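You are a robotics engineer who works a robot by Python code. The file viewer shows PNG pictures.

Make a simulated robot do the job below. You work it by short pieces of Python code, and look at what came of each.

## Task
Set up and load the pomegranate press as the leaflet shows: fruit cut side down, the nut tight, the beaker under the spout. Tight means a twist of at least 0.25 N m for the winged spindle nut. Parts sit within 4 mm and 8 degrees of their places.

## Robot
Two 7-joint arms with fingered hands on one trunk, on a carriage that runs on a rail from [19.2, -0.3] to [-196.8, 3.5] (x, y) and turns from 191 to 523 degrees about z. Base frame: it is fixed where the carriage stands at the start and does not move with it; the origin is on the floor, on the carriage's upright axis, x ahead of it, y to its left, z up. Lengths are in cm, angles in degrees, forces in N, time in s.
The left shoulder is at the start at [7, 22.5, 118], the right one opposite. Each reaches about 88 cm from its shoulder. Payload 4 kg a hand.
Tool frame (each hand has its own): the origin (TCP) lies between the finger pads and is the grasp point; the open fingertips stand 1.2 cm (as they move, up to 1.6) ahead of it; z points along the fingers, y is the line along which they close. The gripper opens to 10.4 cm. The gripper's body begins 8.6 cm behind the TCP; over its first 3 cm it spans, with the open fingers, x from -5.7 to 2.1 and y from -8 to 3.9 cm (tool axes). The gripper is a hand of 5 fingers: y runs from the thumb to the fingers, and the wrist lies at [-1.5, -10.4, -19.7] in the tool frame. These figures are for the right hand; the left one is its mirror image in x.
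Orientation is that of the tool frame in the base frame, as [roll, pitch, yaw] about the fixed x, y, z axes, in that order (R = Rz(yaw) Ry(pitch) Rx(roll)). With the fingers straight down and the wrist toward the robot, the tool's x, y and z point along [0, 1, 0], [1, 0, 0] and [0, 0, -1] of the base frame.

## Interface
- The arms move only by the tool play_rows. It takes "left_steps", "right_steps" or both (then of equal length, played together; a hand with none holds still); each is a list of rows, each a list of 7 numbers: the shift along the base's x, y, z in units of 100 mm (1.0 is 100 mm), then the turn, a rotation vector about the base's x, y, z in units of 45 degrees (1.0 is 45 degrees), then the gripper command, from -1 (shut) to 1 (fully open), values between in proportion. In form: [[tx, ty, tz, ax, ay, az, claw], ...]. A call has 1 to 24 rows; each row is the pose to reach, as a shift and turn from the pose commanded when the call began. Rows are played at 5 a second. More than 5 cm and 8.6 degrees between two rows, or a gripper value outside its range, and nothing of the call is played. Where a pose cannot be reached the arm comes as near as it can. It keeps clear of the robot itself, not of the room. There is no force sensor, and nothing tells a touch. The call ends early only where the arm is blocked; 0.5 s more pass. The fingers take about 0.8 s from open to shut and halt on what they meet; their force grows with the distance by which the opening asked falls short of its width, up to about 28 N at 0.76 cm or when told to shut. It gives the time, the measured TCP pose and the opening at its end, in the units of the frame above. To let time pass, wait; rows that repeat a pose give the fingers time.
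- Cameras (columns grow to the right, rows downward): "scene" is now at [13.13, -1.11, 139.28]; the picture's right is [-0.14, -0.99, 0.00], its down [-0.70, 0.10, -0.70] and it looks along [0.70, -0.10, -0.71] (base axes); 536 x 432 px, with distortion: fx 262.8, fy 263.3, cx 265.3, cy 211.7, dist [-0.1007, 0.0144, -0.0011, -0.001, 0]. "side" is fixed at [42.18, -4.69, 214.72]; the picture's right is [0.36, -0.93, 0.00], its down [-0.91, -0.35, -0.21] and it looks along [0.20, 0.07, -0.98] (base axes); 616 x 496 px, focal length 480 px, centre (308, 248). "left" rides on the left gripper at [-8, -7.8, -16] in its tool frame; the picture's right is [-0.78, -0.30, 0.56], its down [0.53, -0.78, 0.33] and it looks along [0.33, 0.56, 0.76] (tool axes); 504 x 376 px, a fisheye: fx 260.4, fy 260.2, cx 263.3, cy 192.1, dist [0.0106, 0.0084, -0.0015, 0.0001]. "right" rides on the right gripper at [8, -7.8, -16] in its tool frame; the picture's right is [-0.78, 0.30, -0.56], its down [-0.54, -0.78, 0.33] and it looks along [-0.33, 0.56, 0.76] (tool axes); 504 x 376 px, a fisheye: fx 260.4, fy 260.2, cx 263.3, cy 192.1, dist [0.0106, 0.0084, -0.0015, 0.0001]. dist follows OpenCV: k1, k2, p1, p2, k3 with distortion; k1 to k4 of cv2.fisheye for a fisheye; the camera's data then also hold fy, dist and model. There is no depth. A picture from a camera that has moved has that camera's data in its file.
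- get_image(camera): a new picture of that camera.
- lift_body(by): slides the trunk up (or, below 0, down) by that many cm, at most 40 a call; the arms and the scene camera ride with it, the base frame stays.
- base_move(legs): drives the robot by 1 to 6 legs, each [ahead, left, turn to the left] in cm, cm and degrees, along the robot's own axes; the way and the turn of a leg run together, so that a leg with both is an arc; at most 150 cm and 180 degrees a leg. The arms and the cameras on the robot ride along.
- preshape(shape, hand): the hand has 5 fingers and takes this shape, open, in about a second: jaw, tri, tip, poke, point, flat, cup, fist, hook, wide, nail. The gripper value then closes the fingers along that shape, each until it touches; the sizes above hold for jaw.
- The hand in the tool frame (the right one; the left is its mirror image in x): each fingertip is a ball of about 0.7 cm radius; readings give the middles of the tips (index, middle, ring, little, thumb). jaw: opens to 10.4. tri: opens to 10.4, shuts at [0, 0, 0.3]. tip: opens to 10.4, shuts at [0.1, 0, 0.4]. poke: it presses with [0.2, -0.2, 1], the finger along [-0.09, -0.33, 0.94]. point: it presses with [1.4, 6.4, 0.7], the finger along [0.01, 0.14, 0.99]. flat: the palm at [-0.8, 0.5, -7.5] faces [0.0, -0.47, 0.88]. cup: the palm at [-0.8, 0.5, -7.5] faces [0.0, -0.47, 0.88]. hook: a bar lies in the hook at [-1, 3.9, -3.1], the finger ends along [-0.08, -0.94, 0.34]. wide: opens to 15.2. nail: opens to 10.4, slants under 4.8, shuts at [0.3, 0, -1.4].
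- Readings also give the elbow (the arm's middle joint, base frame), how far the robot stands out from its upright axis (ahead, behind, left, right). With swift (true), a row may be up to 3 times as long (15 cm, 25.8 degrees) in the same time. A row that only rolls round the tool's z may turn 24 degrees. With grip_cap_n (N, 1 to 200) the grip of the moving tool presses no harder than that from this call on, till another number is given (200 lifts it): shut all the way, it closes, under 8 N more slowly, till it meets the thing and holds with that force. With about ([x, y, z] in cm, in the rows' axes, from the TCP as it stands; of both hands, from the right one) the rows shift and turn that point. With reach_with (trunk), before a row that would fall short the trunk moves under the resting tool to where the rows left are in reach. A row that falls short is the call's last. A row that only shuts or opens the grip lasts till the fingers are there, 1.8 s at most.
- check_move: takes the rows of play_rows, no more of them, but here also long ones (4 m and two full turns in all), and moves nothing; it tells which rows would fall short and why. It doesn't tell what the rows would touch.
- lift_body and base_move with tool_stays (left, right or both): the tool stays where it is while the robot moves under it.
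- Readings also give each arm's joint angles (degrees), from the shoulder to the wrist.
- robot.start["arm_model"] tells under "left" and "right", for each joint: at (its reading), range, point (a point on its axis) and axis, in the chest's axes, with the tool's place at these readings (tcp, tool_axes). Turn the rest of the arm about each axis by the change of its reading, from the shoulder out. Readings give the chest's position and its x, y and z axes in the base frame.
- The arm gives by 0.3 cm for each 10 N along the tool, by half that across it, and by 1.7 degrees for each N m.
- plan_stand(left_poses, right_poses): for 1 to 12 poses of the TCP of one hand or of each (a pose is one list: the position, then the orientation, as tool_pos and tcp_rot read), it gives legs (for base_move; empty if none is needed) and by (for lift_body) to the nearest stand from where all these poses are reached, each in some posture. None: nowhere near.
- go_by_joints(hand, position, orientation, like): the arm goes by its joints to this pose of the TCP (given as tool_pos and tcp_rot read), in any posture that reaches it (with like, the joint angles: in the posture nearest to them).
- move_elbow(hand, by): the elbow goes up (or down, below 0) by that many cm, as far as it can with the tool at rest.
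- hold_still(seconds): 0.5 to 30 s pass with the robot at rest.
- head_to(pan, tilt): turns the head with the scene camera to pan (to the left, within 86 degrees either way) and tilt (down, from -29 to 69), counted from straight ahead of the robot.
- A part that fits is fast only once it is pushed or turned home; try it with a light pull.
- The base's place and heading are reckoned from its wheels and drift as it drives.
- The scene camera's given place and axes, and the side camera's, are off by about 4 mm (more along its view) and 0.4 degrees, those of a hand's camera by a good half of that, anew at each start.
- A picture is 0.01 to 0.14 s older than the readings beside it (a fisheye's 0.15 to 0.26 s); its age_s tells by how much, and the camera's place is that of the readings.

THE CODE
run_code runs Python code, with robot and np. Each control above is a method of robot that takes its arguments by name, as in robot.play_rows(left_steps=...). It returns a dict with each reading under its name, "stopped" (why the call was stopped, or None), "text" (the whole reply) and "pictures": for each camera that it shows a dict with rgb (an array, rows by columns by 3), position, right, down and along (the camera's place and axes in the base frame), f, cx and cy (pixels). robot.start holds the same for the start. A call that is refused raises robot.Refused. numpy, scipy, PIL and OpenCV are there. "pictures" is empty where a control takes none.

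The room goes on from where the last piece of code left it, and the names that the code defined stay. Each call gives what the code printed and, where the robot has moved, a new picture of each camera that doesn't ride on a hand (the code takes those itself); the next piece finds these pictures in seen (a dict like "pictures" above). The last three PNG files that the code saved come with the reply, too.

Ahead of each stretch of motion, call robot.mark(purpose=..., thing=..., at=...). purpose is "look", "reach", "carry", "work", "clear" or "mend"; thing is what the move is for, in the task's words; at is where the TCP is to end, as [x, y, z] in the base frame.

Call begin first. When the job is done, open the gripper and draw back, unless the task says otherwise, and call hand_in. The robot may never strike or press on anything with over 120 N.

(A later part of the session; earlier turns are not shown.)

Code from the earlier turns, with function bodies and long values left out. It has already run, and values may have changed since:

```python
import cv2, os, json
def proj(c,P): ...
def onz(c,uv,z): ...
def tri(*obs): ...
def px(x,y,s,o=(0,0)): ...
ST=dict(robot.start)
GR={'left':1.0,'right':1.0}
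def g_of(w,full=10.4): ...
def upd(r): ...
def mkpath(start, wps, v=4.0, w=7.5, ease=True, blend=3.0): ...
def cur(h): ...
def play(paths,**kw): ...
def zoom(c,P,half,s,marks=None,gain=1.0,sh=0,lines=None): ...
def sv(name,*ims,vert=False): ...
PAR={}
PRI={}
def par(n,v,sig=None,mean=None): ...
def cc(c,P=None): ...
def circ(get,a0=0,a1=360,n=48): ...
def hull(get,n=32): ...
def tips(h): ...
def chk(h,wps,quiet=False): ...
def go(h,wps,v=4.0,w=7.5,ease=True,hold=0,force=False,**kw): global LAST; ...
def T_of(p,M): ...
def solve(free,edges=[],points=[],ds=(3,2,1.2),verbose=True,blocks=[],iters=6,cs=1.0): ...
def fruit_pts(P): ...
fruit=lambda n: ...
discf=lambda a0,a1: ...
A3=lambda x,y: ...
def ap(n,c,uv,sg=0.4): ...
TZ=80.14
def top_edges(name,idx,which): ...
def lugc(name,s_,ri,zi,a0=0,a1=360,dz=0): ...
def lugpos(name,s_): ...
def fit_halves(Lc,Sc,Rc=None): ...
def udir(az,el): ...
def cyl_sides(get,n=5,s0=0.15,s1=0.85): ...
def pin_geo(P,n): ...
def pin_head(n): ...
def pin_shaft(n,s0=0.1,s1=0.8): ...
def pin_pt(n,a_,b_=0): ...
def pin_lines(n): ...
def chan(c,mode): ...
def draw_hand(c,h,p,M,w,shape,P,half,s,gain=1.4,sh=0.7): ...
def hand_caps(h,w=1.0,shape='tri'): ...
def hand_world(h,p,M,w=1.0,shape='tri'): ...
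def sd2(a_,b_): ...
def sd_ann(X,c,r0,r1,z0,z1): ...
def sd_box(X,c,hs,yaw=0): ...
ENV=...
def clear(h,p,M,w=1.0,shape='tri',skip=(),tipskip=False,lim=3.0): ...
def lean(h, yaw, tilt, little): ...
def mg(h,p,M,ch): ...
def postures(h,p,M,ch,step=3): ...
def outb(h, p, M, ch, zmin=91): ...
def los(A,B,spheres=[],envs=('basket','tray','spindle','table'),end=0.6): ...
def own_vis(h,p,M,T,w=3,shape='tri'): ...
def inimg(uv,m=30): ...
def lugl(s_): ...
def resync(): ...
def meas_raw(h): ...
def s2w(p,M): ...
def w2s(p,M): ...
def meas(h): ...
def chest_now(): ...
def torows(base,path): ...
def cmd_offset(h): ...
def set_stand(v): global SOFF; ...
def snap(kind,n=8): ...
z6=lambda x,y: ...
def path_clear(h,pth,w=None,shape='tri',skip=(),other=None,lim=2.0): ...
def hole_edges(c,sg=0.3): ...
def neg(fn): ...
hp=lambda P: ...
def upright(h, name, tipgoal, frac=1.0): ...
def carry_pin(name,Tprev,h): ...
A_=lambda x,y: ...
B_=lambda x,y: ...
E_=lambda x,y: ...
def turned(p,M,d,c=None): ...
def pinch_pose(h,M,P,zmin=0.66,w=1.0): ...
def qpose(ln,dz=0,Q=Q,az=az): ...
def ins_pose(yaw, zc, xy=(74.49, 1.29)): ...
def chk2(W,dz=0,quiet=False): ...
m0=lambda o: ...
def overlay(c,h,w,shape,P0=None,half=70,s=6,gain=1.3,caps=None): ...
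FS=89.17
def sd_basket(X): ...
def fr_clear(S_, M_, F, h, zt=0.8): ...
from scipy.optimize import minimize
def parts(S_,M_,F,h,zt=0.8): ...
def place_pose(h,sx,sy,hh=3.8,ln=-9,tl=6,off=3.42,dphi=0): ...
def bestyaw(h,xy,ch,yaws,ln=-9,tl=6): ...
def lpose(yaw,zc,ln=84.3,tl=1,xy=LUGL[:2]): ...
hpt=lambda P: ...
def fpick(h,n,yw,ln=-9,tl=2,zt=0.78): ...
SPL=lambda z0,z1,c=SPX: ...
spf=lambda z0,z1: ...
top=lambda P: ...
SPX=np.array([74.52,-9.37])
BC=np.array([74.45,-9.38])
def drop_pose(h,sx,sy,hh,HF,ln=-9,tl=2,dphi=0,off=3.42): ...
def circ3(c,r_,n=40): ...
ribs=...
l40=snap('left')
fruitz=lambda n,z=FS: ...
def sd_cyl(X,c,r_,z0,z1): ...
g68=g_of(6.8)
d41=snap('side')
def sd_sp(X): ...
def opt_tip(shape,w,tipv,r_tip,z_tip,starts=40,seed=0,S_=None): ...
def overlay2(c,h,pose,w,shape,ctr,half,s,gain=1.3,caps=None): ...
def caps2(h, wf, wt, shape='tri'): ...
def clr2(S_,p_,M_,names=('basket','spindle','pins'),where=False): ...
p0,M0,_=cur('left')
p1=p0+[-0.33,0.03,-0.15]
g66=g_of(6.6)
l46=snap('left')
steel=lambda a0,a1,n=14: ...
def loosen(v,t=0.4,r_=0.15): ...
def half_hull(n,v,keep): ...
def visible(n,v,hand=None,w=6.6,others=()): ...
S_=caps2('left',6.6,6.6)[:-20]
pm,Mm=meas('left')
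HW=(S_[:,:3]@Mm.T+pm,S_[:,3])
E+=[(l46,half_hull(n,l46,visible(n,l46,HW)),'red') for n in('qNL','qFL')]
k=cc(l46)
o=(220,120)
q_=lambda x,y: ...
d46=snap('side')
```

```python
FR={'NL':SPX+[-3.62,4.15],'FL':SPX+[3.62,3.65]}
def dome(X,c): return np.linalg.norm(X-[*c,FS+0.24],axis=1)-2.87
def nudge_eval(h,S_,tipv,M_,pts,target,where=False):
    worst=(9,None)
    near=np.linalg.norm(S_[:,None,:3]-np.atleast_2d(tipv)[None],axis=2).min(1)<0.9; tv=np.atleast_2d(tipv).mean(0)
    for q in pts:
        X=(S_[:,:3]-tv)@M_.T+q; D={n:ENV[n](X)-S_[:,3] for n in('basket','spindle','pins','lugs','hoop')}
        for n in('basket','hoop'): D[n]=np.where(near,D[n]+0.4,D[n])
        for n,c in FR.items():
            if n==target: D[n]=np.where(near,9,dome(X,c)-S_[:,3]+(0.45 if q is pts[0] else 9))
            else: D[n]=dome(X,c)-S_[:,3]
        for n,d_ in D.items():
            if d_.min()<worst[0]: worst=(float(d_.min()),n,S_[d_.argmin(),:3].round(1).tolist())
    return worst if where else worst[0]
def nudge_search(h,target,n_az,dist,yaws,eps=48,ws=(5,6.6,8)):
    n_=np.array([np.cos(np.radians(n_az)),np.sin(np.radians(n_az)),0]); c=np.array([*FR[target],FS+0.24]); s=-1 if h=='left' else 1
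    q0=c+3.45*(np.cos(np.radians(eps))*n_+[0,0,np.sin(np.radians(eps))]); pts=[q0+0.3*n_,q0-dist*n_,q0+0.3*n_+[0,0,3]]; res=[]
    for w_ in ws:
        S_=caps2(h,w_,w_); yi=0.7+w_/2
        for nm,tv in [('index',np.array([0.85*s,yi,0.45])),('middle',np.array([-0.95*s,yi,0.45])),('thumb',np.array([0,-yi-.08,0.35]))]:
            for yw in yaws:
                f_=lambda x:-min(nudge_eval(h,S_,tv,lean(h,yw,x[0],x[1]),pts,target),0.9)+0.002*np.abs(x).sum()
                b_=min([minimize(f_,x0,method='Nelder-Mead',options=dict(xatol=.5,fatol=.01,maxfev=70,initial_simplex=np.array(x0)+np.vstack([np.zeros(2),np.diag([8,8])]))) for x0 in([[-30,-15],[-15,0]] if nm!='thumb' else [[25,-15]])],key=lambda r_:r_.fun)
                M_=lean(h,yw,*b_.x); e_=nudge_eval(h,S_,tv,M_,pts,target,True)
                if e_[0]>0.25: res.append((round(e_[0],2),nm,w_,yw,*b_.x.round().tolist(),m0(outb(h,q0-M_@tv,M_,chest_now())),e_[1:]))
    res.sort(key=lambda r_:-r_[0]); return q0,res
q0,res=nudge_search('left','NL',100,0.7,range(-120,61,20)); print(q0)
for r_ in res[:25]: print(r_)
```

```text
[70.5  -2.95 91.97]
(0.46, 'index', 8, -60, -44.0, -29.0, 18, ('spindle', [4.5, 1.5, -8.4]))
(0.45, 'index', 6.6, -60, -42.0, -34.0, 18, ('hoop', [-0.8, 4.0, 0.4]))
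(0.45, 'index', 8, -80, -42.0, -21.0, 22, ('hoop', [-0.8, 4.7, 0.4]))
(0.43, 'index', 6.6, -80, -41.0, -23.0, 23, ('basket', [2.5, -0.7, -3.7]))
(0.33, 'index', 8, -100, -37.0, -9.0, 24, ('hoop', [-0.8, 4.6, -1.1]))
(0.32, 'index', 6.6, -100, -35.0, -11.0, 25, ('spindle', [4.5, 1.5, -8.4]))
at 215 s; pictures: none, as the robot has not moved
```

```python
q0,res=nudge_search('left','NL',98,0.7,range(-100,-49,10),eps=57,ws=(6.6,8)); print(q0)
for r_ in res[:14]: print(r_)
```

```text
[70.64 -3.36 92.3 ]
(0.82, 'index', 8, -50, -41.0, -39.0, 16, ('basket', [2.6, 0.5, -3.6]))
(0.79, 'index', 8, -60, -41.0, -34.0, 19, ('basket', [2.6, 0.5, -3.6]))
(0.78, 'index', 8, -70, -40.0, -28.0, 22, ('basket', [2.6, 0.5, -3.6]))
(0.71, 'index', 6.6, -60, -39.0, -34.0, 20, ('basket', [2.5, -0.1, -3.6]))
(0.69, 'index', 8, -80, -38.0, -22.0, 24, ('basket', [2.5, -0.1, -3.6]))
(0.68, 'index', 6.6, -70, -38.0, -29.0, 22, ('basket', [-0.6, 2.3, -8.0]))
(0.68, 'index', 6.6, -50, -38.0, -39.0, 17, ('NL', [-0.8, 4.1, -1.1]))
(0.64, 'index', 6.6, -80, -37.0, -23.0, 25, ('spindle', [4.5, 1.5, -8.4]))
(0.62, 'index', 8, -90, -36.0, -16.0, 26, ('basket', [-0.9, 3.0, -6.4]))
(0.55, 'index', 6.6, -90, -34.0, -18.0, 27, ('basket', [-0.9, 3.0, -6.4]))
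(0.54, 'index', 8, -100, -34.0, -11.0, 26, ('spindle', [4.5, 1.5, -8.4]))
(0.47, 'index', 6.6, -100, -31.0, -12.0, 28, ('basket', [2.5, -0.7, -3.7]))
at 215 s; pictures: none, as the robot has not moved
```

```python
MN=lean('left',-70,-40,-28); TV=np.array([-0.85,4.7,0.45]); g80=g_of(8.0); n_=np.array([np.cos(np.radians(98)),np.sin(np.radians(98)),0])
tcp_for=lambda q,M_=MN:q-M_@TV
p0,M0,_=cur('left'); qa=q0+0.45*n_
W=[(p0+[0,0,6.5],M0,g66,2.5),(np.array([74.5,0.5,104.5]),lean('left',-65,-16,-18),g_of(7.3)),(tcp_for(qa+[-0.3,0,8.0]),MN,g80),(tcp_for(qa+[0,0,3.5]),MN,g80,2.0),(tcp_for(qa+[0,0,1.0]),MN,g80,1.2)]
print([w_[0].round(1).tolist() for w_ in W], chk('left',W+[(tcp_for(q0-0.7*n_),MN,g80)]))
pth=mkpath(cur('left'),W,3.5,7.5)
for i,(p_,M_,g_) in enumerate(pth):
    w_=(g_+1)/2*10.4; print(i,clr2(caps2('left',w_,w_),p_,M_,('basket','spindle','pins')))
```

```text
every row is in reach
[[77.8, -6.4, 100.6], [74.5, 0.5, 104.5], [69.7, 0.2, 103.9], [70.0, 0.2, 99.4], [70.0, 0.2, 96.9]] True
0 {'basket': 0.86, 'spindle': 0.16, 'pins': 2.45}
1 {'basket': 1.01, 'spindle': 0.16, 'pins': 2.81}
2 {'basket': 1.6, 'spindle': 0.9, 'pins': 3.51}
3 {'basket': 2.87, 'spindle': 0.82, 'pins': 3.95}
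4 {'basket': 4.41, 'spindle': 1.38, 'pins': 5.58}
5 {'basket': 4.6, 'spindle': 2.9, 'pins': 6.28}
6 {'basket': 4.1, 'spindle': 2.51, 'pins': 5.63}
7 {'basket': 3.43, 'spindle': 2.12, 'pins': 5.3}
8 {'basket': 2.59, 'spindle': 2.4, 'pins': 5.07}
9 {'basket': 1.55, 'spindle': 2.7, 'pins': 4.79}
10 {'basket': 0.29, 'spindle': 2.36, 'pins': 3.87}
11 {'basket': 0.32, 'spindle': 1.77, 'pins': 3.45}
12 {'basket': 0.35, 'spindle': 1.74, 'pins': 3.43}
13 {'basket': 0.35, 'spindle': 1.74, 'pins': 3.43}
14 {'basket': 0.35, 'spindle': 1.74, 'pins': 3.43}
at 215 s; pictures: scene, side
```

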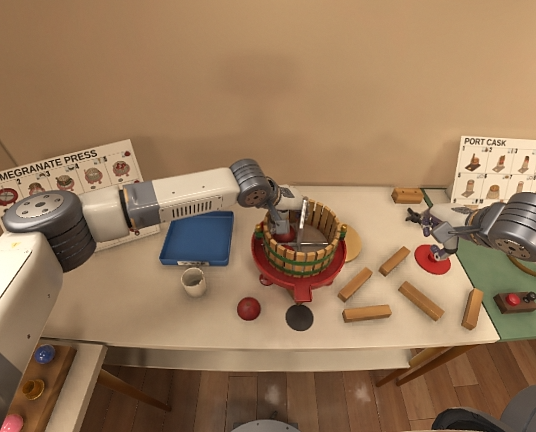

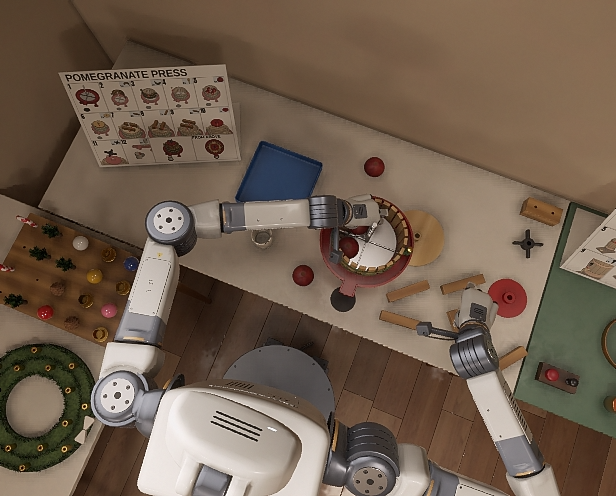

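```python
W=[(p0+[0.35,0.3,6.5],M0,g66,2.5),(np.array([74.5,0.5,104.5]),lean('left',-65,-16,-18),g_of(7.3)),(tcp_for(qa+[0.0,-0.8,8.0]),MN,g80),(tcp_for(qa+[0.15,-0.6,3.5]),MN,g80,2.0),(tcp_for(qa+[0,-0.2,1.1]),MN,g80,1.2)]
pth=mkpath(cur('left'),W,3.5,7.5); print([min(clr2(caps2('left',(g_+1)*5.2,(g_+1)*5.2),p_,M_).values()) for p_,M_,g_ in pth])
play({'left':pth[:3]})
robot.mark(purpose='reach',thing='near-left fruit half',at=tcp_for(qa).round(1).tolist())
play({'left':pth[3:]+[pth[-1]]})
l47=snap('left'); d47=snap('side'); print(l47['tips'][[0,1,4]],tips('left')[[0,1,4]],qa)
k=cc(l47); sv('a.png',zoom(k,(270,170),130,3.5,gain=1.5,lines=ribs+[circ3([*FR['NL'],FS],2.87),np.array([[*SPX,FS],[*SPX,106.3]]),circ3([*BC,98.06],9.33)],marks=[*tips('left')[[0,1,4]],[*FR['NL'],FS+3]]),zoom(cc(d47),[*SPX,91],36,12,gain=1.3,lines=ribs,marks=[[*(SPX+[s_*3.45,3.45]),FS+3] for s_ in(-1,1)]))
```

```text
[0.25, 0.41, 1.16, 1.13, 1.51, 2.87, 2.37, 1.71, 1.74, 2.04, 1.01, 0.94, 0.81, 0.61, 0.52]
left pos [ 77.91  -6.18 100.14] rpy [178.3, -10.0, 28.5] w 6.67 | err [-0.15 -0.14  0.16] 0.3 deg q [84.8, 9.5, -91.4, 81.4, 72.2, -49.0, 4.9] elb [55.86, 30.72, 121.26]
left pos [70.05 -0.12 96.96] rpy [-136.4, -21.3, 0.9] w 8.06 | err [ 0.02 -0.09 -0.07] 0.3 deg q [90.2, -1.3, -101.8, 86.7, 68.8, -82.5, -3.5] elb [56.47, 24.62, 123.84]
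[[-0.95  4.66  0.42]
 [ 0.85  4.72  0.39]
 [ 0.   -4.76  0.24]] [[70.49 -3.2  93.34]
 [72.17 -3.24 93.97]
 [68.86  3.47 99.86]] [70.58 -2.91 92.3 ]
zoom origin (140, 40) s 3.5
zoom origin (331, 203) s 12
at 218 s; pictures: scene, side, a.png
```

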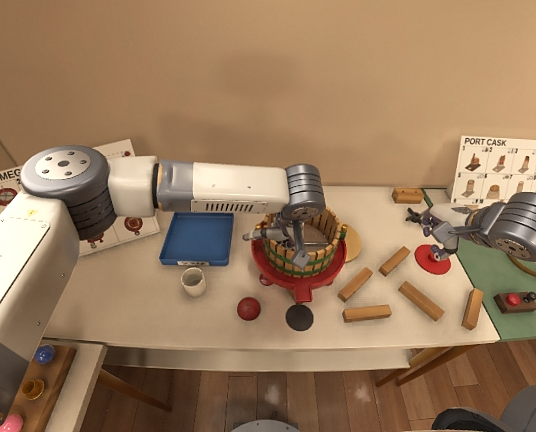

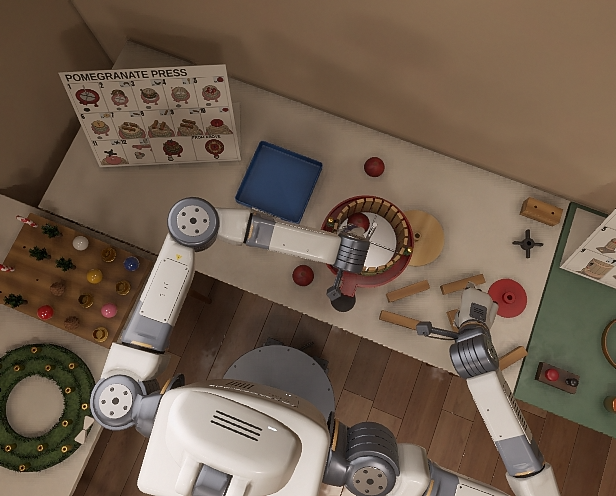

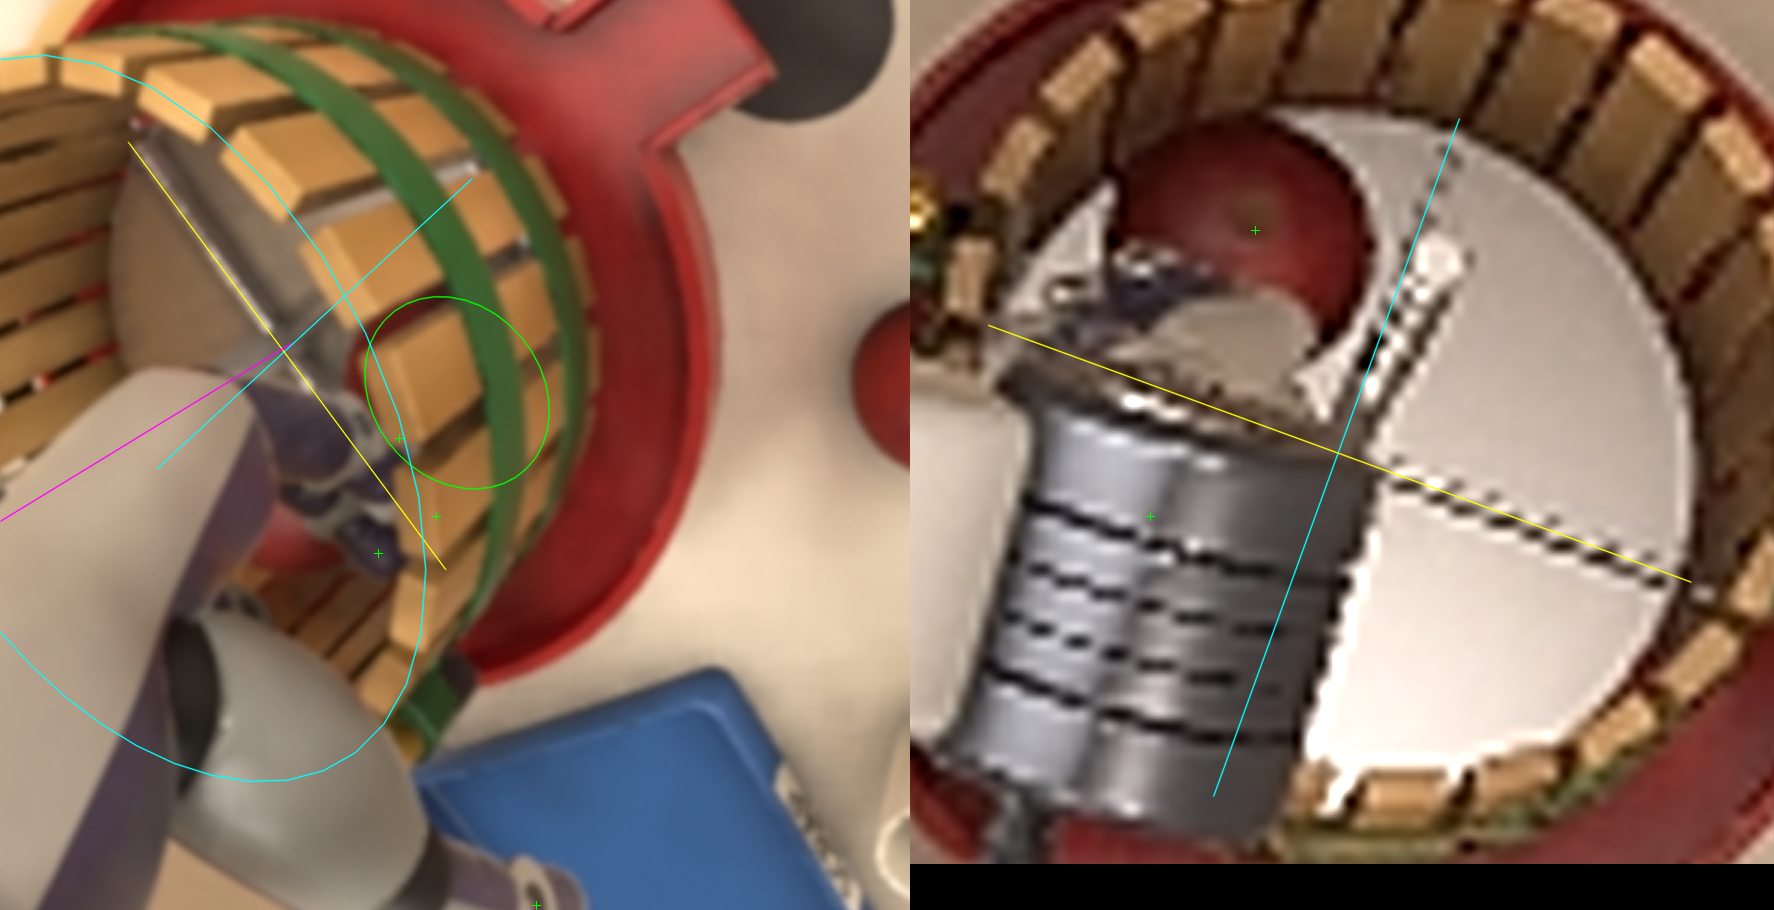

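```python
TV=np.array([-0.9,4.68,0.45]); qs=np.array([70.45,-3.02,92.25])
robot.mark(purpose='work',thing='near-left fruit half',at=tcp_for(np.array([70.6,-4.05,92.25])).round(1).tolist())
go('left',[(tcp_for(qs),MN,g80,0.6),(tcp_for(qs+[0.08,-0.72,0]),MN,g80,0.3)],hold=1)
l48=snap('left'); print(l48['tips'][[0,1,4]],tips('left')[[0,1,4]])
def zl(v,c): k=cc(v); PAR['tmp']=np.array(c); return zoom(k,[*FR['NL'],FS+3]+np.array([0,-2.5,0]),40,10,gain=1.7,lines=ribs+[fruitz('tmp')(PAR,k)[0]])
sv('a.png',zl(l47,FR['NL']+[-.15,0]),zl(l48,FR['NL']+[-.15,0]))
```

```text
left pos [69.82 -0.57 95.7 ] rpy [-136.6, -21.3, 1.0] w 7.86 | err [-0.22  0.1  -0.19] 0.3 deg q [86.1, -1.8, -99.8, 85.4, 64.8, -84.1, -4.2] elb [56.63, 24.44, 121.96]
[[-0.86  4.57  0.39]
 [ 0.85  4.72  0.39]
 [ 0.   -4.76  0.24]] [[70.31 -3.61 92.2 ]
 [71.94 -3.69 92.72]
 [68.63  3.03 98.58]]
zoom origin (197, 102) s 10
zoom origin (192, 113) s 10
at 220 s; pictures: scene, side, a.png
```

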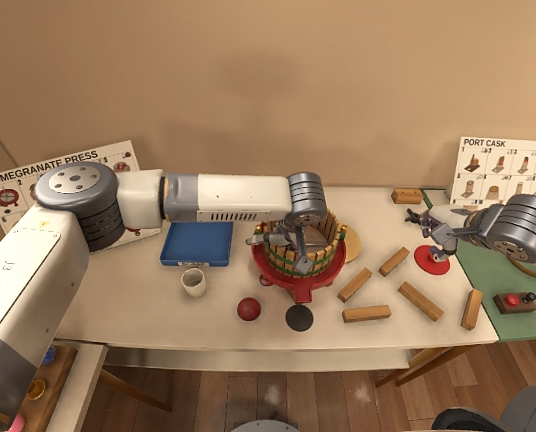

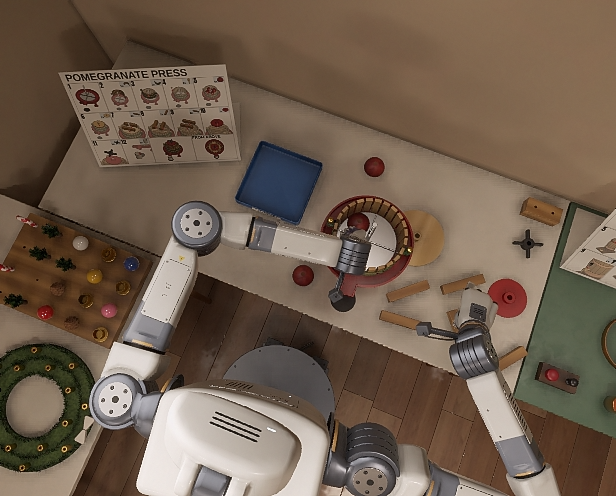

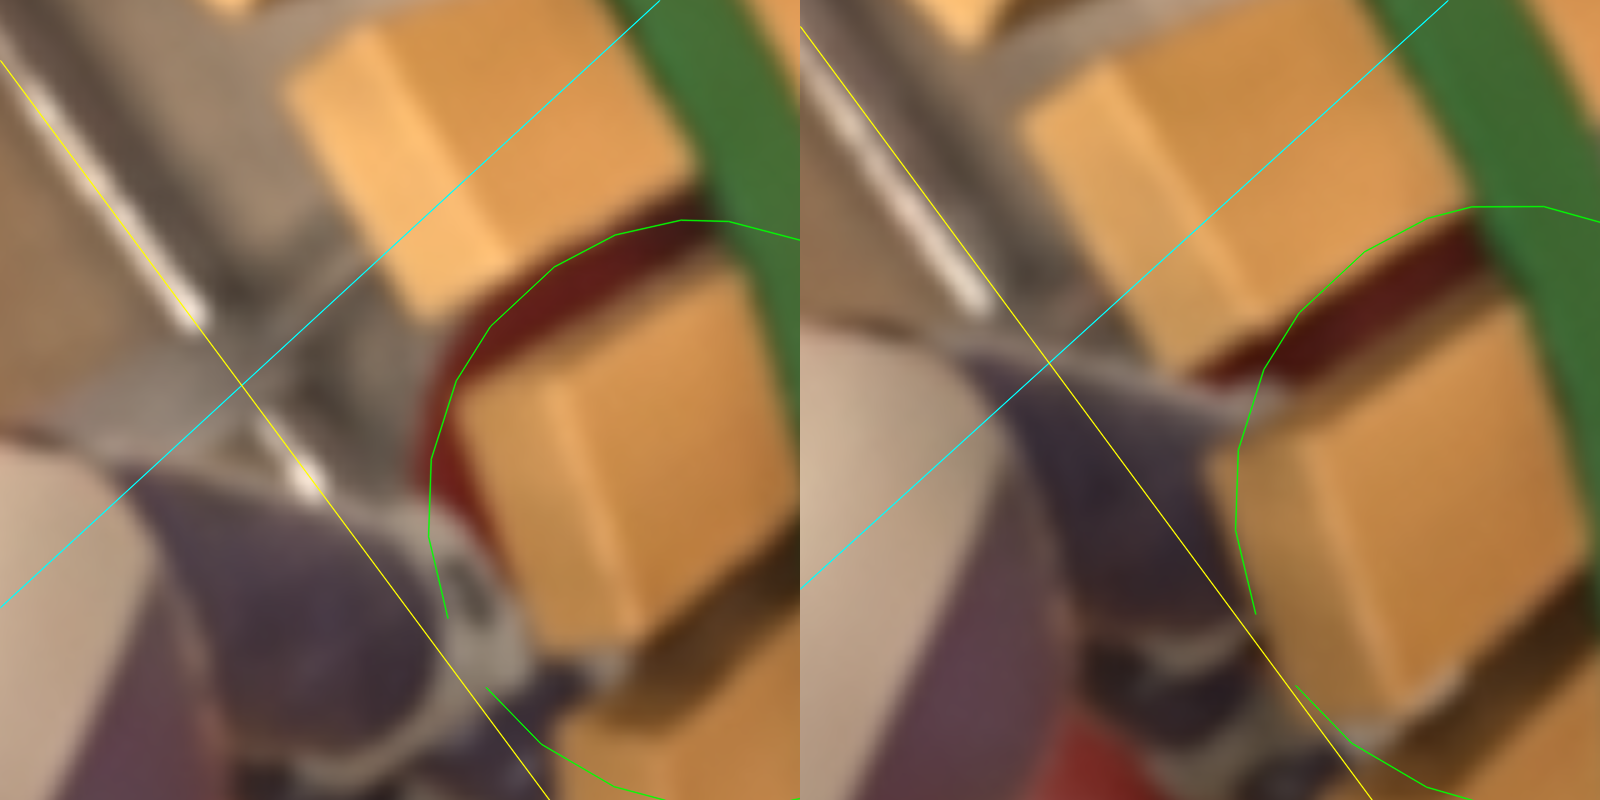

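```python
p0,M0,_=cur('left'); p1=p0+[0.15,-0.43,0.03]
go('left',[(p1,MN,g80,0.25)],hold=1); print(tips('left')[0]); l49=snap('left')
LW=(np.array([66,20,104.0]),lean('left',-30,0,-5),g80)
W=[(p1+[0,0.1,1.2],MN,g80,1.2),(p1+[0.1,-0.1,8.0],MN,g80,2.5),LW]
pth=mkpath(cur('left'),W,4.0,7.5); print([min(clr2(caps2('left',8,8),p_,M_).values()) for p_,M_,g_ in pth])
robot.mark(purpose='clear',thing='near-left fruit half',at=LW[0].tolist())
go('left',W,4.0,7.5)
d49=snap('side')
sv('a.png',zl(l49,FR['NL']+[-.15,-.2]),zoom(cc(d49),[*SPX,91],32,14,gain=1.3,lines=ribs,marks=[[*(SPX+[s_*3.45,3.45]),FS+3.1] for s_ in(-1,1)]))
```

```text
left pos [70.05 -1.01 95.96] rpy [-136.4, -21.3, 0.8] w 8.12 | err [-0.14  0.09  0.04] 0.4 deg q [83.1, -2.0, -95.3, 84.8, 61.7, -88.0, -6.3] elb [56.28, 23.87, 119.86]
[70.49 -3.98 92.31]
[0.74, 0.74, 0.76, 1.47, 2.06, 2.1, 3.03, 4.75, 6.66, 8.45, 10.52, 12.78, 15.17, 16.4]
left pos [ 66.02  20.08 104.09] rpy [179.9, -5.1, 60.3] w 8.04 | err [0.02 0.08 0.09] 0.3 deg q [70.2, 53.9, -68.3, 124.6, 60.4, -71.2, 30.9] elb [39.51, 51.5, 117.83]
zoom origin (197, 114) s 10
zoom origin (335, 207) s 14
at 225 s; pictures: scene, side, a.png
```

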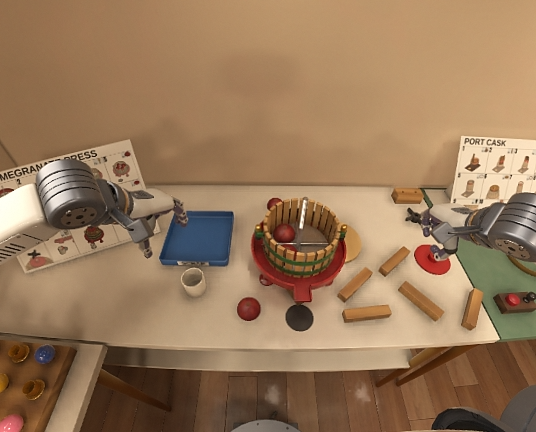

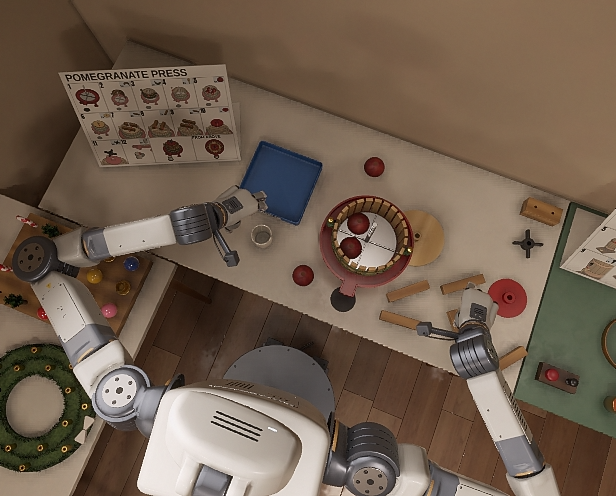

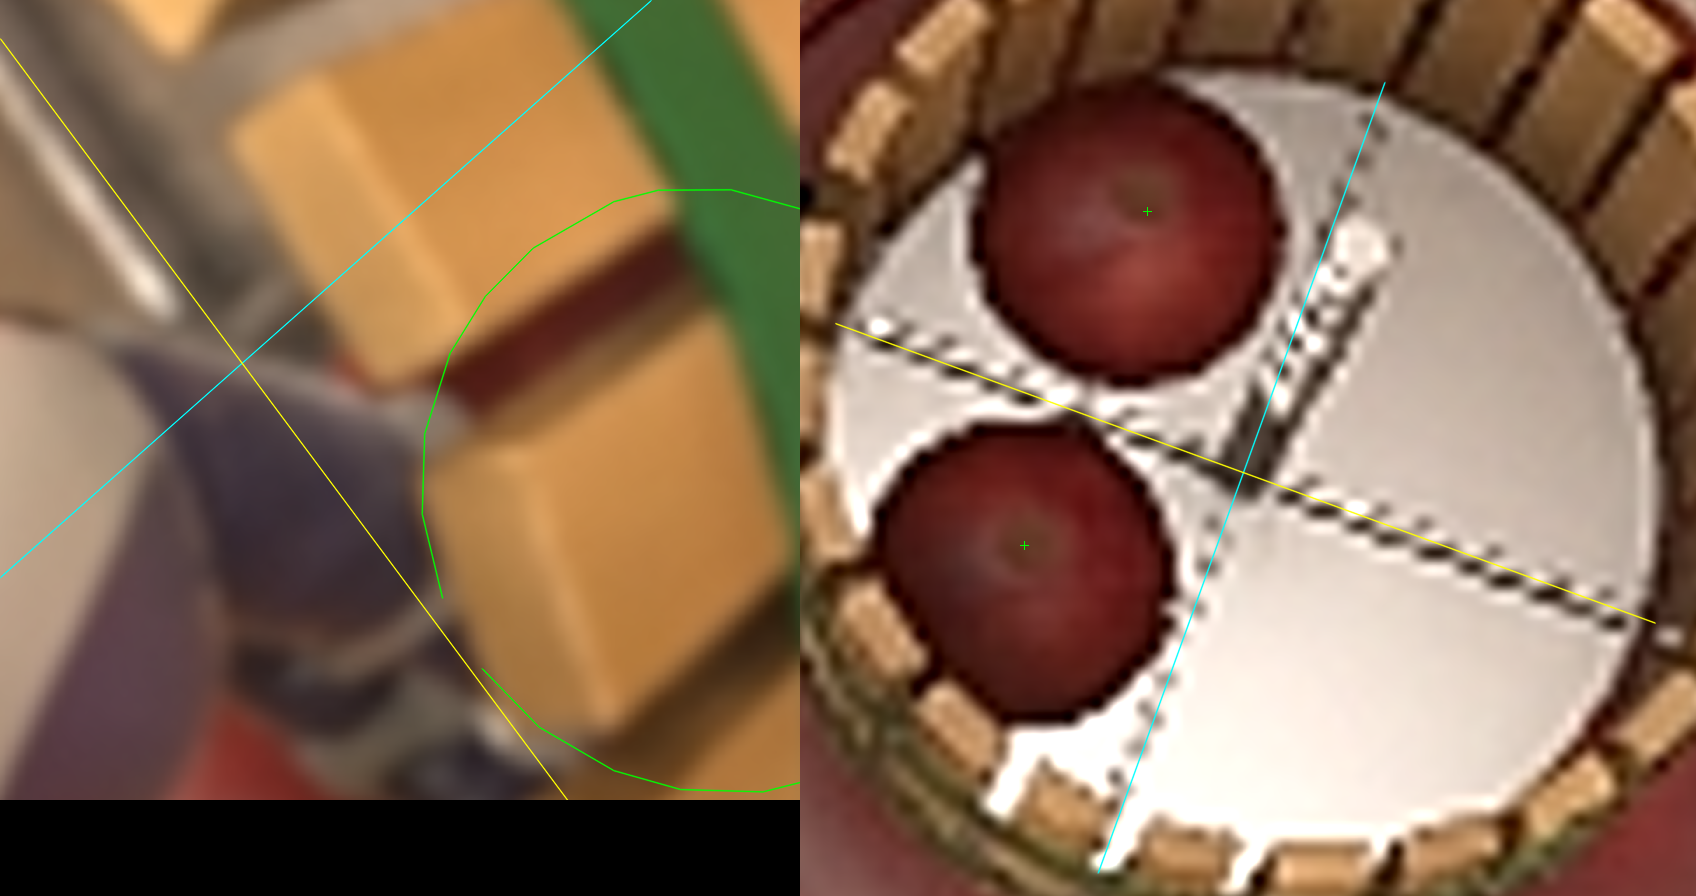

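```python
def measure_fruit(v,names,arcs):
    par('stc',[*SPX],[1,1]); stl=lambda a0,a1:circ(lambda P:(*P['stc'],FS,8.3),a0,a1,14)
    par('rf',[2.87,0.24],[.08,.15])
    def sil(n,idx):
        def get(P):
            r_,z0=P['rf']; X=fruit_pts(P).copy(); X[:,:2]*=r_/2.87; X[:,2]*=(2.78+z0)/3.02; return X+[*P[n][:2],FS]
        fn=hull(get,36)
        return lambda P,k:tuple(x[idx] for x in fn(P,k)), fn
    E=[(v,stl(*a_),'bright') for a_ in arcs]; k=cc(v); lines=[]
    for n in names:
        X=sil(n,slice(None))[1](PAR,k)[0]; idx=[i for i,x in enumerate(X) if los(k['position'],x+0.25*(x-X.mean(0))/2.87,[],envs=('basket','spindle'),end=0.3)>0.25 and np.hypot(*(onz(k,proj(k,x)[0],FS)[:2]-SPX))<7.8]
        E.append((v,sil(n,idx)[0],'dark'))
    solve(['stc','rf']+names,E,ds=(2.5,1.5,1.2))
    for n in names: print(n,(PAR[n]-PAR['stc']).round(2),(PAR[n]-SPX).round(2))
    return zoom(k,[*SPX,91],32,14,gain=1.3,lines=[circ3([*PAR['stc'],FS],8.3)]+[sil(n,slice(None))[1](PAR,k)[0] for n in names])
par('qNL',SPX+[-3.45,3.4],[1,1]); par('qFL',SPX+[3.7,3.6],[1,1])
sv('a.png',measure_fruit(d49,['qNL','qFL'],[(-130,15),(75,100)]))
```

```text
stc [74.25 -9.54] +- [0.07 0.04]
rf [3.01 0.25] +- [0.03 0.15]
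qNL [71.18 -6.02] +- [0.06 0.05]
qFL [78.23 -5.74] +- [0.05 0.04]
edges Si166:8/0.26 Si166:14/0.24 Si166:24/0.16 Si166:29/0.16
qNL [-3.07  3.52] [-3.34  3.35]
qFL [3.98 3.8 ] [3.71 3.63]
zoom origin (335, 207) s 14
at 225 s; pictures: a.png
```

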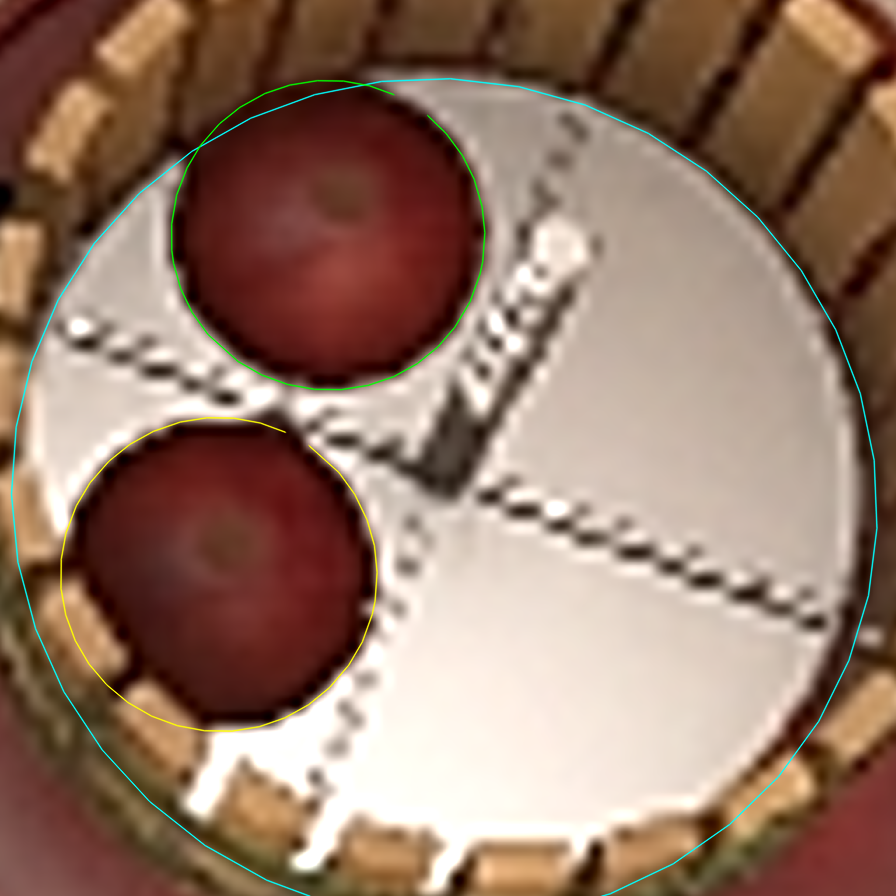

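```python
FR['NL']=SPX+[-3.34,3.45]; FR['FL']=SPX+[3.71,3.73]
def sweep(h,S_,pth,names): return {n:min(clr2(S_,p_,M_,[n])[n] for p_,M_,*_ in pth) for n in names}
for yw in (-20,-10,0,10):
    p_,M_=fpick('right','fC',yw,-8); print(yw,m0(outb('right',p_,M_,chest_now())),sweep('right',caps2('right',6.8,6.8),[(p_+[0,0,z_],M_) for z_ in range(20)],('tray','basket','hoop','spout','beaker')))
pC,MC=fpick('right','fC',-3,-8)
W=[(np.array([60.5,-10,102.5]),lean('right',-3,3,-7),g68),(pC+[-0.7,0.3,17],MC,g68),(pC+[-0.5,0.4,9],MC,g68)]
pth=mkpath((*cur('right')[:2],1.0),W,4.5); print(sweep('right',caps2('right',8,8),pth,('tray','basket','spindle','spout')),chk('right',W))
```

```text
-20 21 {'tray': 0.39, 'basket': 3.67, 'hoop': 3.39, 'spout': 6.21, 'beaker': 9.25}
-10 21 {'tray': 0.91, 'basket': 4.19, 'hoop': 3.91, 'spout': 6.26, 'beaker': 8.92}
0 20 {'tray': 1.59, 'basket': 4.87, 'hoop': 4.59, 'spout': 6.42, 'beaker': 8.64}
10 15 {'tray': 1.83, 'basket': 5.09, 'hoop': 4.83, 'spout': 6.53, 'beaker': 8.36}
right hand would fall short: row 1, 2 (row 1: joint 4 at its end (1 is at the shoulder); short by 19.1 cm and 3.0 degrees; another posture of the arm reaches the last pose; with reach_with the robot looks for a place from which the rows are in reach)
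{'tray': 2.18, 'basket': 2.03, 'spindle': 7.38, 'spout': 8.35} False
at 225 s; pictures: scene, side
```

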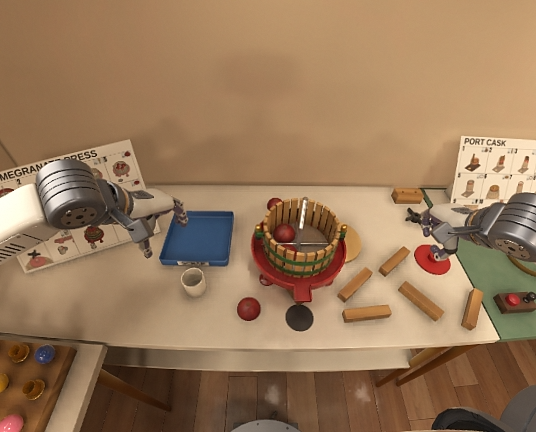

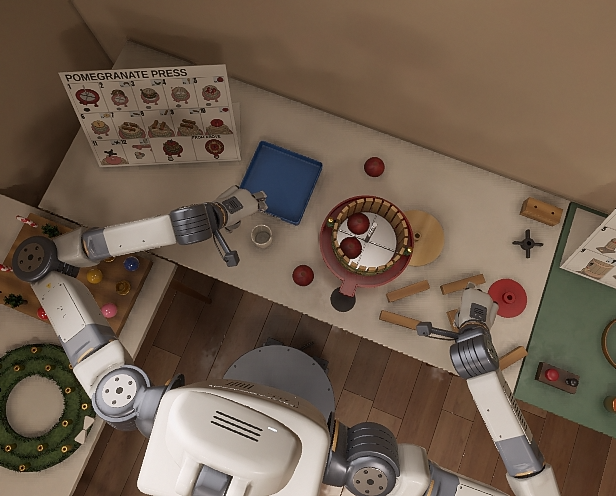

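```python
pC,MC=fpick('right','fC',0,-8); g_=GR['right']
W=[(np.array([65,-19,102.5]),lean('right',0,-10,-6),g_),(np.array([62.5,-3,101.5]),lean('right',0,-5,-8),g_of(4)),(pC+[-0.5,0.4,11.5],MC,g_of(6))]
print([m0(outb('right',*w_[:2],chest_now())) for w_ in W])
pth=mkpath(cur('right'),W,4.5); print(sweep('right',caps2('right',6,6,'tip'),pth,('tray','basket','spindle','spout','pins')),sweep('right',caps2('right',10.4,10.4),pth[-1:],('tray','basket','hoop')))
robot.mark(purpose='reach',thing='fruit half',at=pC.round(1).tolist())
go('right',W,4.5)
r_=upd(robot.preshape(shape='tri',hand='right')); GR['right']=1.0
r50=snap('right'); par('fC',PAR['fC'],[1,1]); solve(['fC'],[(r50,fruit('fC'),'red')])
sv('a.png',cv2.resize(r50['rgb'],None,fx=1.8,fy=1.8,interpolation=cv2.INTER_CUBIC))
```

```text
[11, 16, 24]
{'tray': 4.39, 'basket': 1.89, 'spindle': 5.0, 'spout': 9.62, 'pins': 6.11} {'tray': 2.76, 'basket': 4.96, 'hoop': 4.68}
right pos [60.47  4.11 93.1 ] rpy [178.0, 7.8, 90.0] w 5.94 | err [-0.01 -0.09  0.32] 0.3 deg q [96.2, 7.3, -118.4, 120.2, -127.9, 91.1, -55.2] elb [62.45, -20.09, 127.31]
fC [61.01  3.77] +- [0.03 0.03]
edges Ri167:24/0.60
at 229 s; pictures: scene, side, a.png
```

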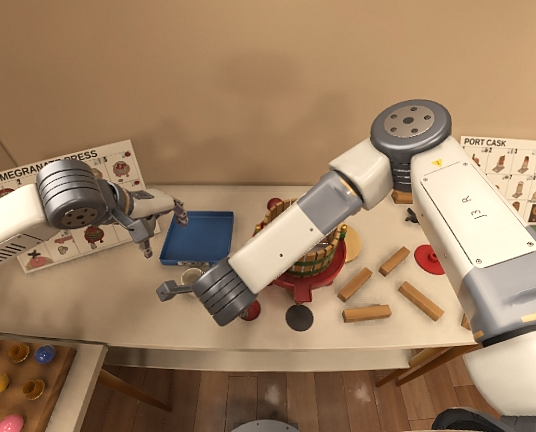

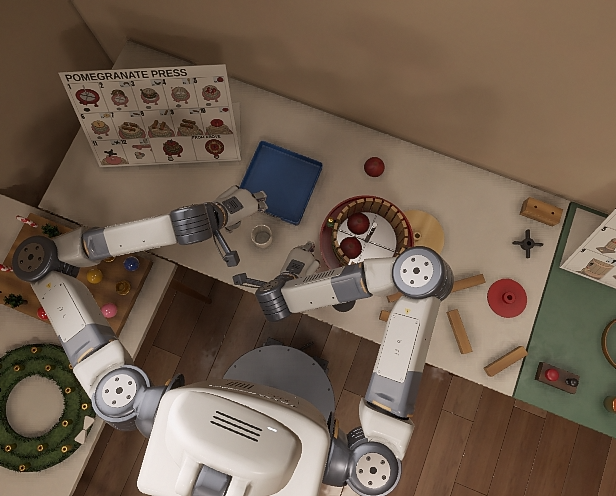

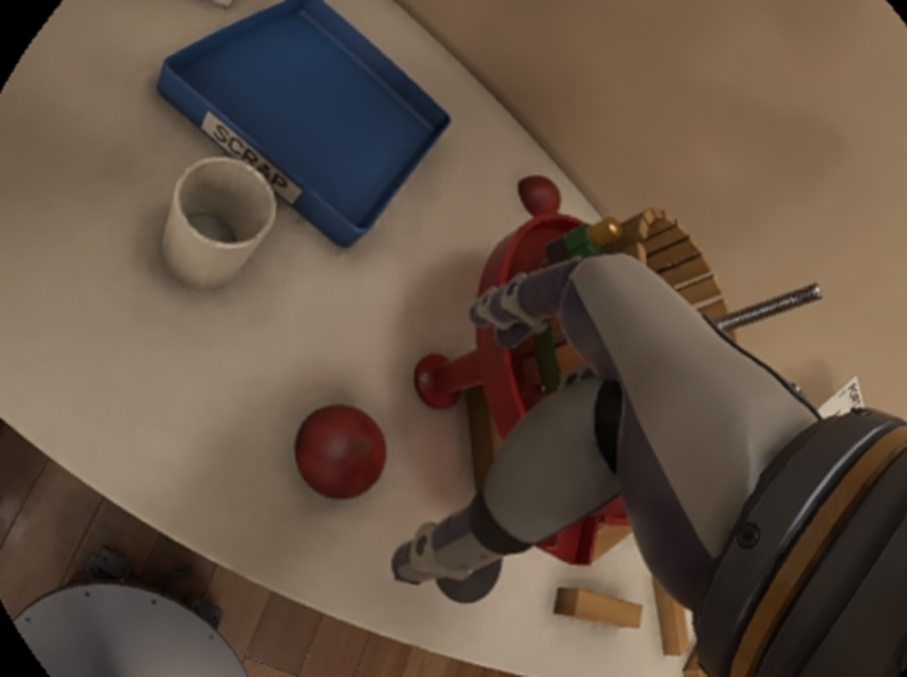

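```python
pC,MC=fpick('right','fC',0,-8); pC=pC+MC@np.array([0,0.1,0])+[0,0,-0.1]
go('right',[(pC+[-0.5,0.35,8.5],MC,g68,1.5),(pC+[-0.2,0.15,3.5],MC,g68,2.2),(pC+[0,0,1.0],MC,g68,1.5),(pC,MC,g68,0.7)],hold=1)
r51=snap('right'); print(r51['tips'][[0,1,4]],tips('right')[[0,1,4]])
sv('a.png',zoom(cc(r51),[*PAR['fC'],81],80,5,gain=1.6,marks=tips('right')[[0,1,4]],lines=[circ3([*PAR['fC'],TZ],2.87)]))
```

```text
right pos [61.1   4.02 81.54] rpy [178.1, 7.7, 90.1] w 7.0 | err [0.   0.21 0.36] 0.5 deg q [79.8, 6.8, -124.5, 108.5, -143.7, 87.8, -55.8] elb [61.58, -19.78, 117.27]
[[ 0.94  4.07  0.36]
 [-0.85  4.02  0.31]
 [-0.04 -4.21  0.36]] [[65.18  4.93 81.19]
 [65.13  3.16 81.48]
 [56.9   3.91 81.05]]
zoom origin (175, 159) s 5
at 231 s; pictures: scene, side, a.png
```

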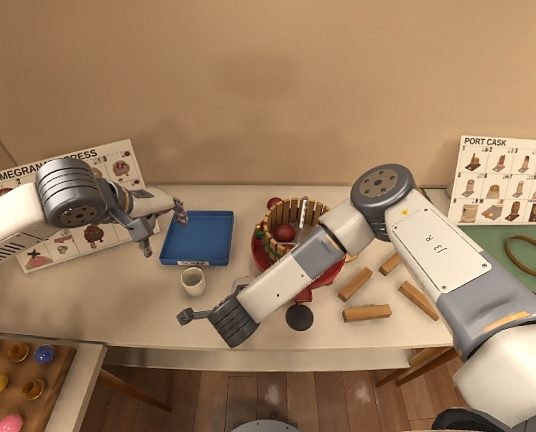

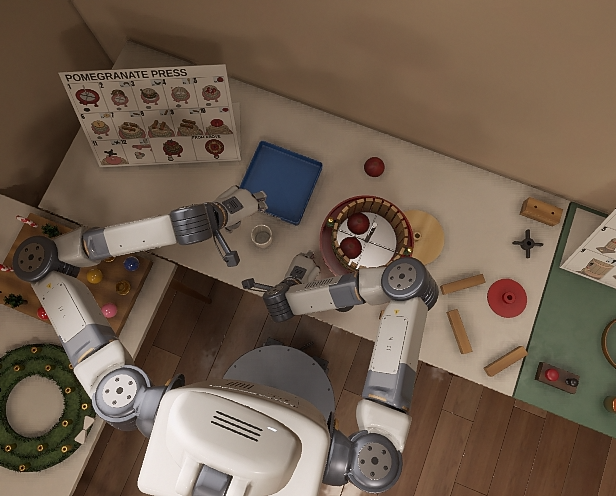

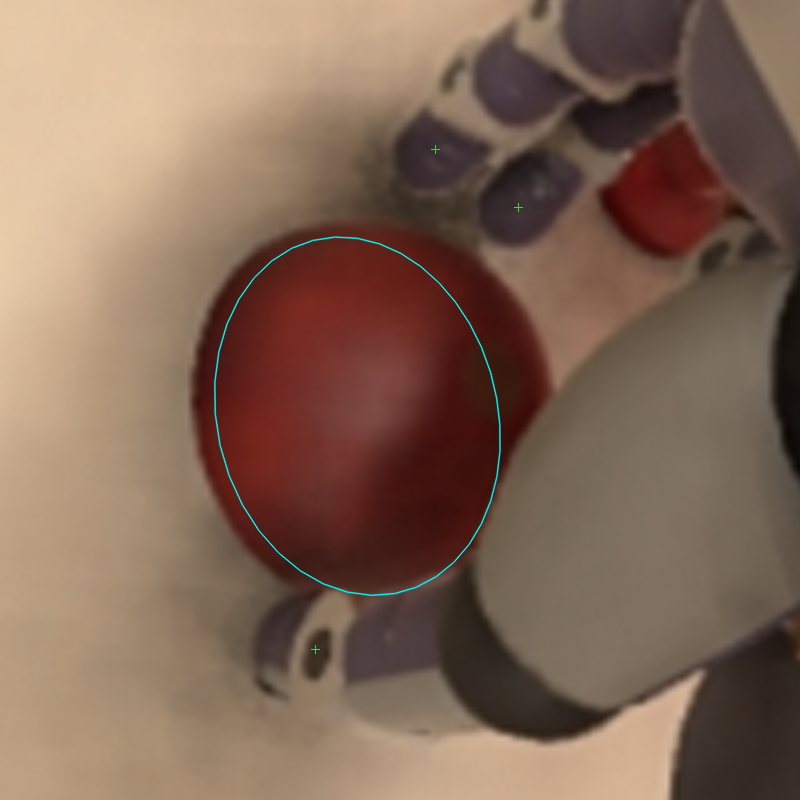

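```python
p0,M0,_=cur('right'); p1=p0+[0,0,-0.2]
play({'right':[(p1,M0,g68),(p1,M0,-1),(p1,M0,-1)]},grip_cap_n=4); print(np.array(ST['right_fingertips'])[[0,1,4]],tips('right')[[0,1,4]])
r52=snap('right'); Tg=T_of(*meas('right'))
robot.mark(purpose='carry',thing='fruit half',at=[71.3,-12.6,94.2])
play({'right':[(p1+[-0.05*z_,0.04*z_,z_],M0,-1) for z_ in (0.6,1.4,2.5,3.3,3.3)]}); print(np.array(ST['right_fingertips'])[[0,1,4]])
r53=snap('right')
sv('a.png',zoom(cc(r52),(255,242),75,5,gain=1.6),zoom(cc(r53),(255,242),75,5,gain=1.6))
```

```text
right pos [61.21  3.96 81.22] rpy [178.4, 7.7, 90.1] w 5.4 | err [0.11 0.15 0.24] 0.6 deg q [79.8, 6.7, -124.4, 108.2, -143.5, 87.5, -56.0] elb [61.58, -19.78, 117.27]
[[ 0.88  2.8   0.38]
 [-0.86  2.92  0.34]
 [-0.03 -4.15  0.34]] [[64.02  4.8  80.8 ]
 [64.14  3.08 81.08]
 [57.07  3.86 80.77]]
right pos [60.89  3.71 84.4 ] rpy [178.2, 7.8, 90.0] w 5.21 | err [-0.04 -0.24  0.12] 0.4 deg q [83.0, 7.7, -122.4, 112.5, -140.8, 90.1, -56.2] elb [62.02, -20.28, 119.1]
[[ 0.99  2.89  0.36]
 [-0.89  2.94  0.26]
 [ 0.   -4.02  0.33]]
zoom origin (180, 167) s 5
zoom origin (180, 167) s 5
at 234 s; pictures: scene, side, a.png
```

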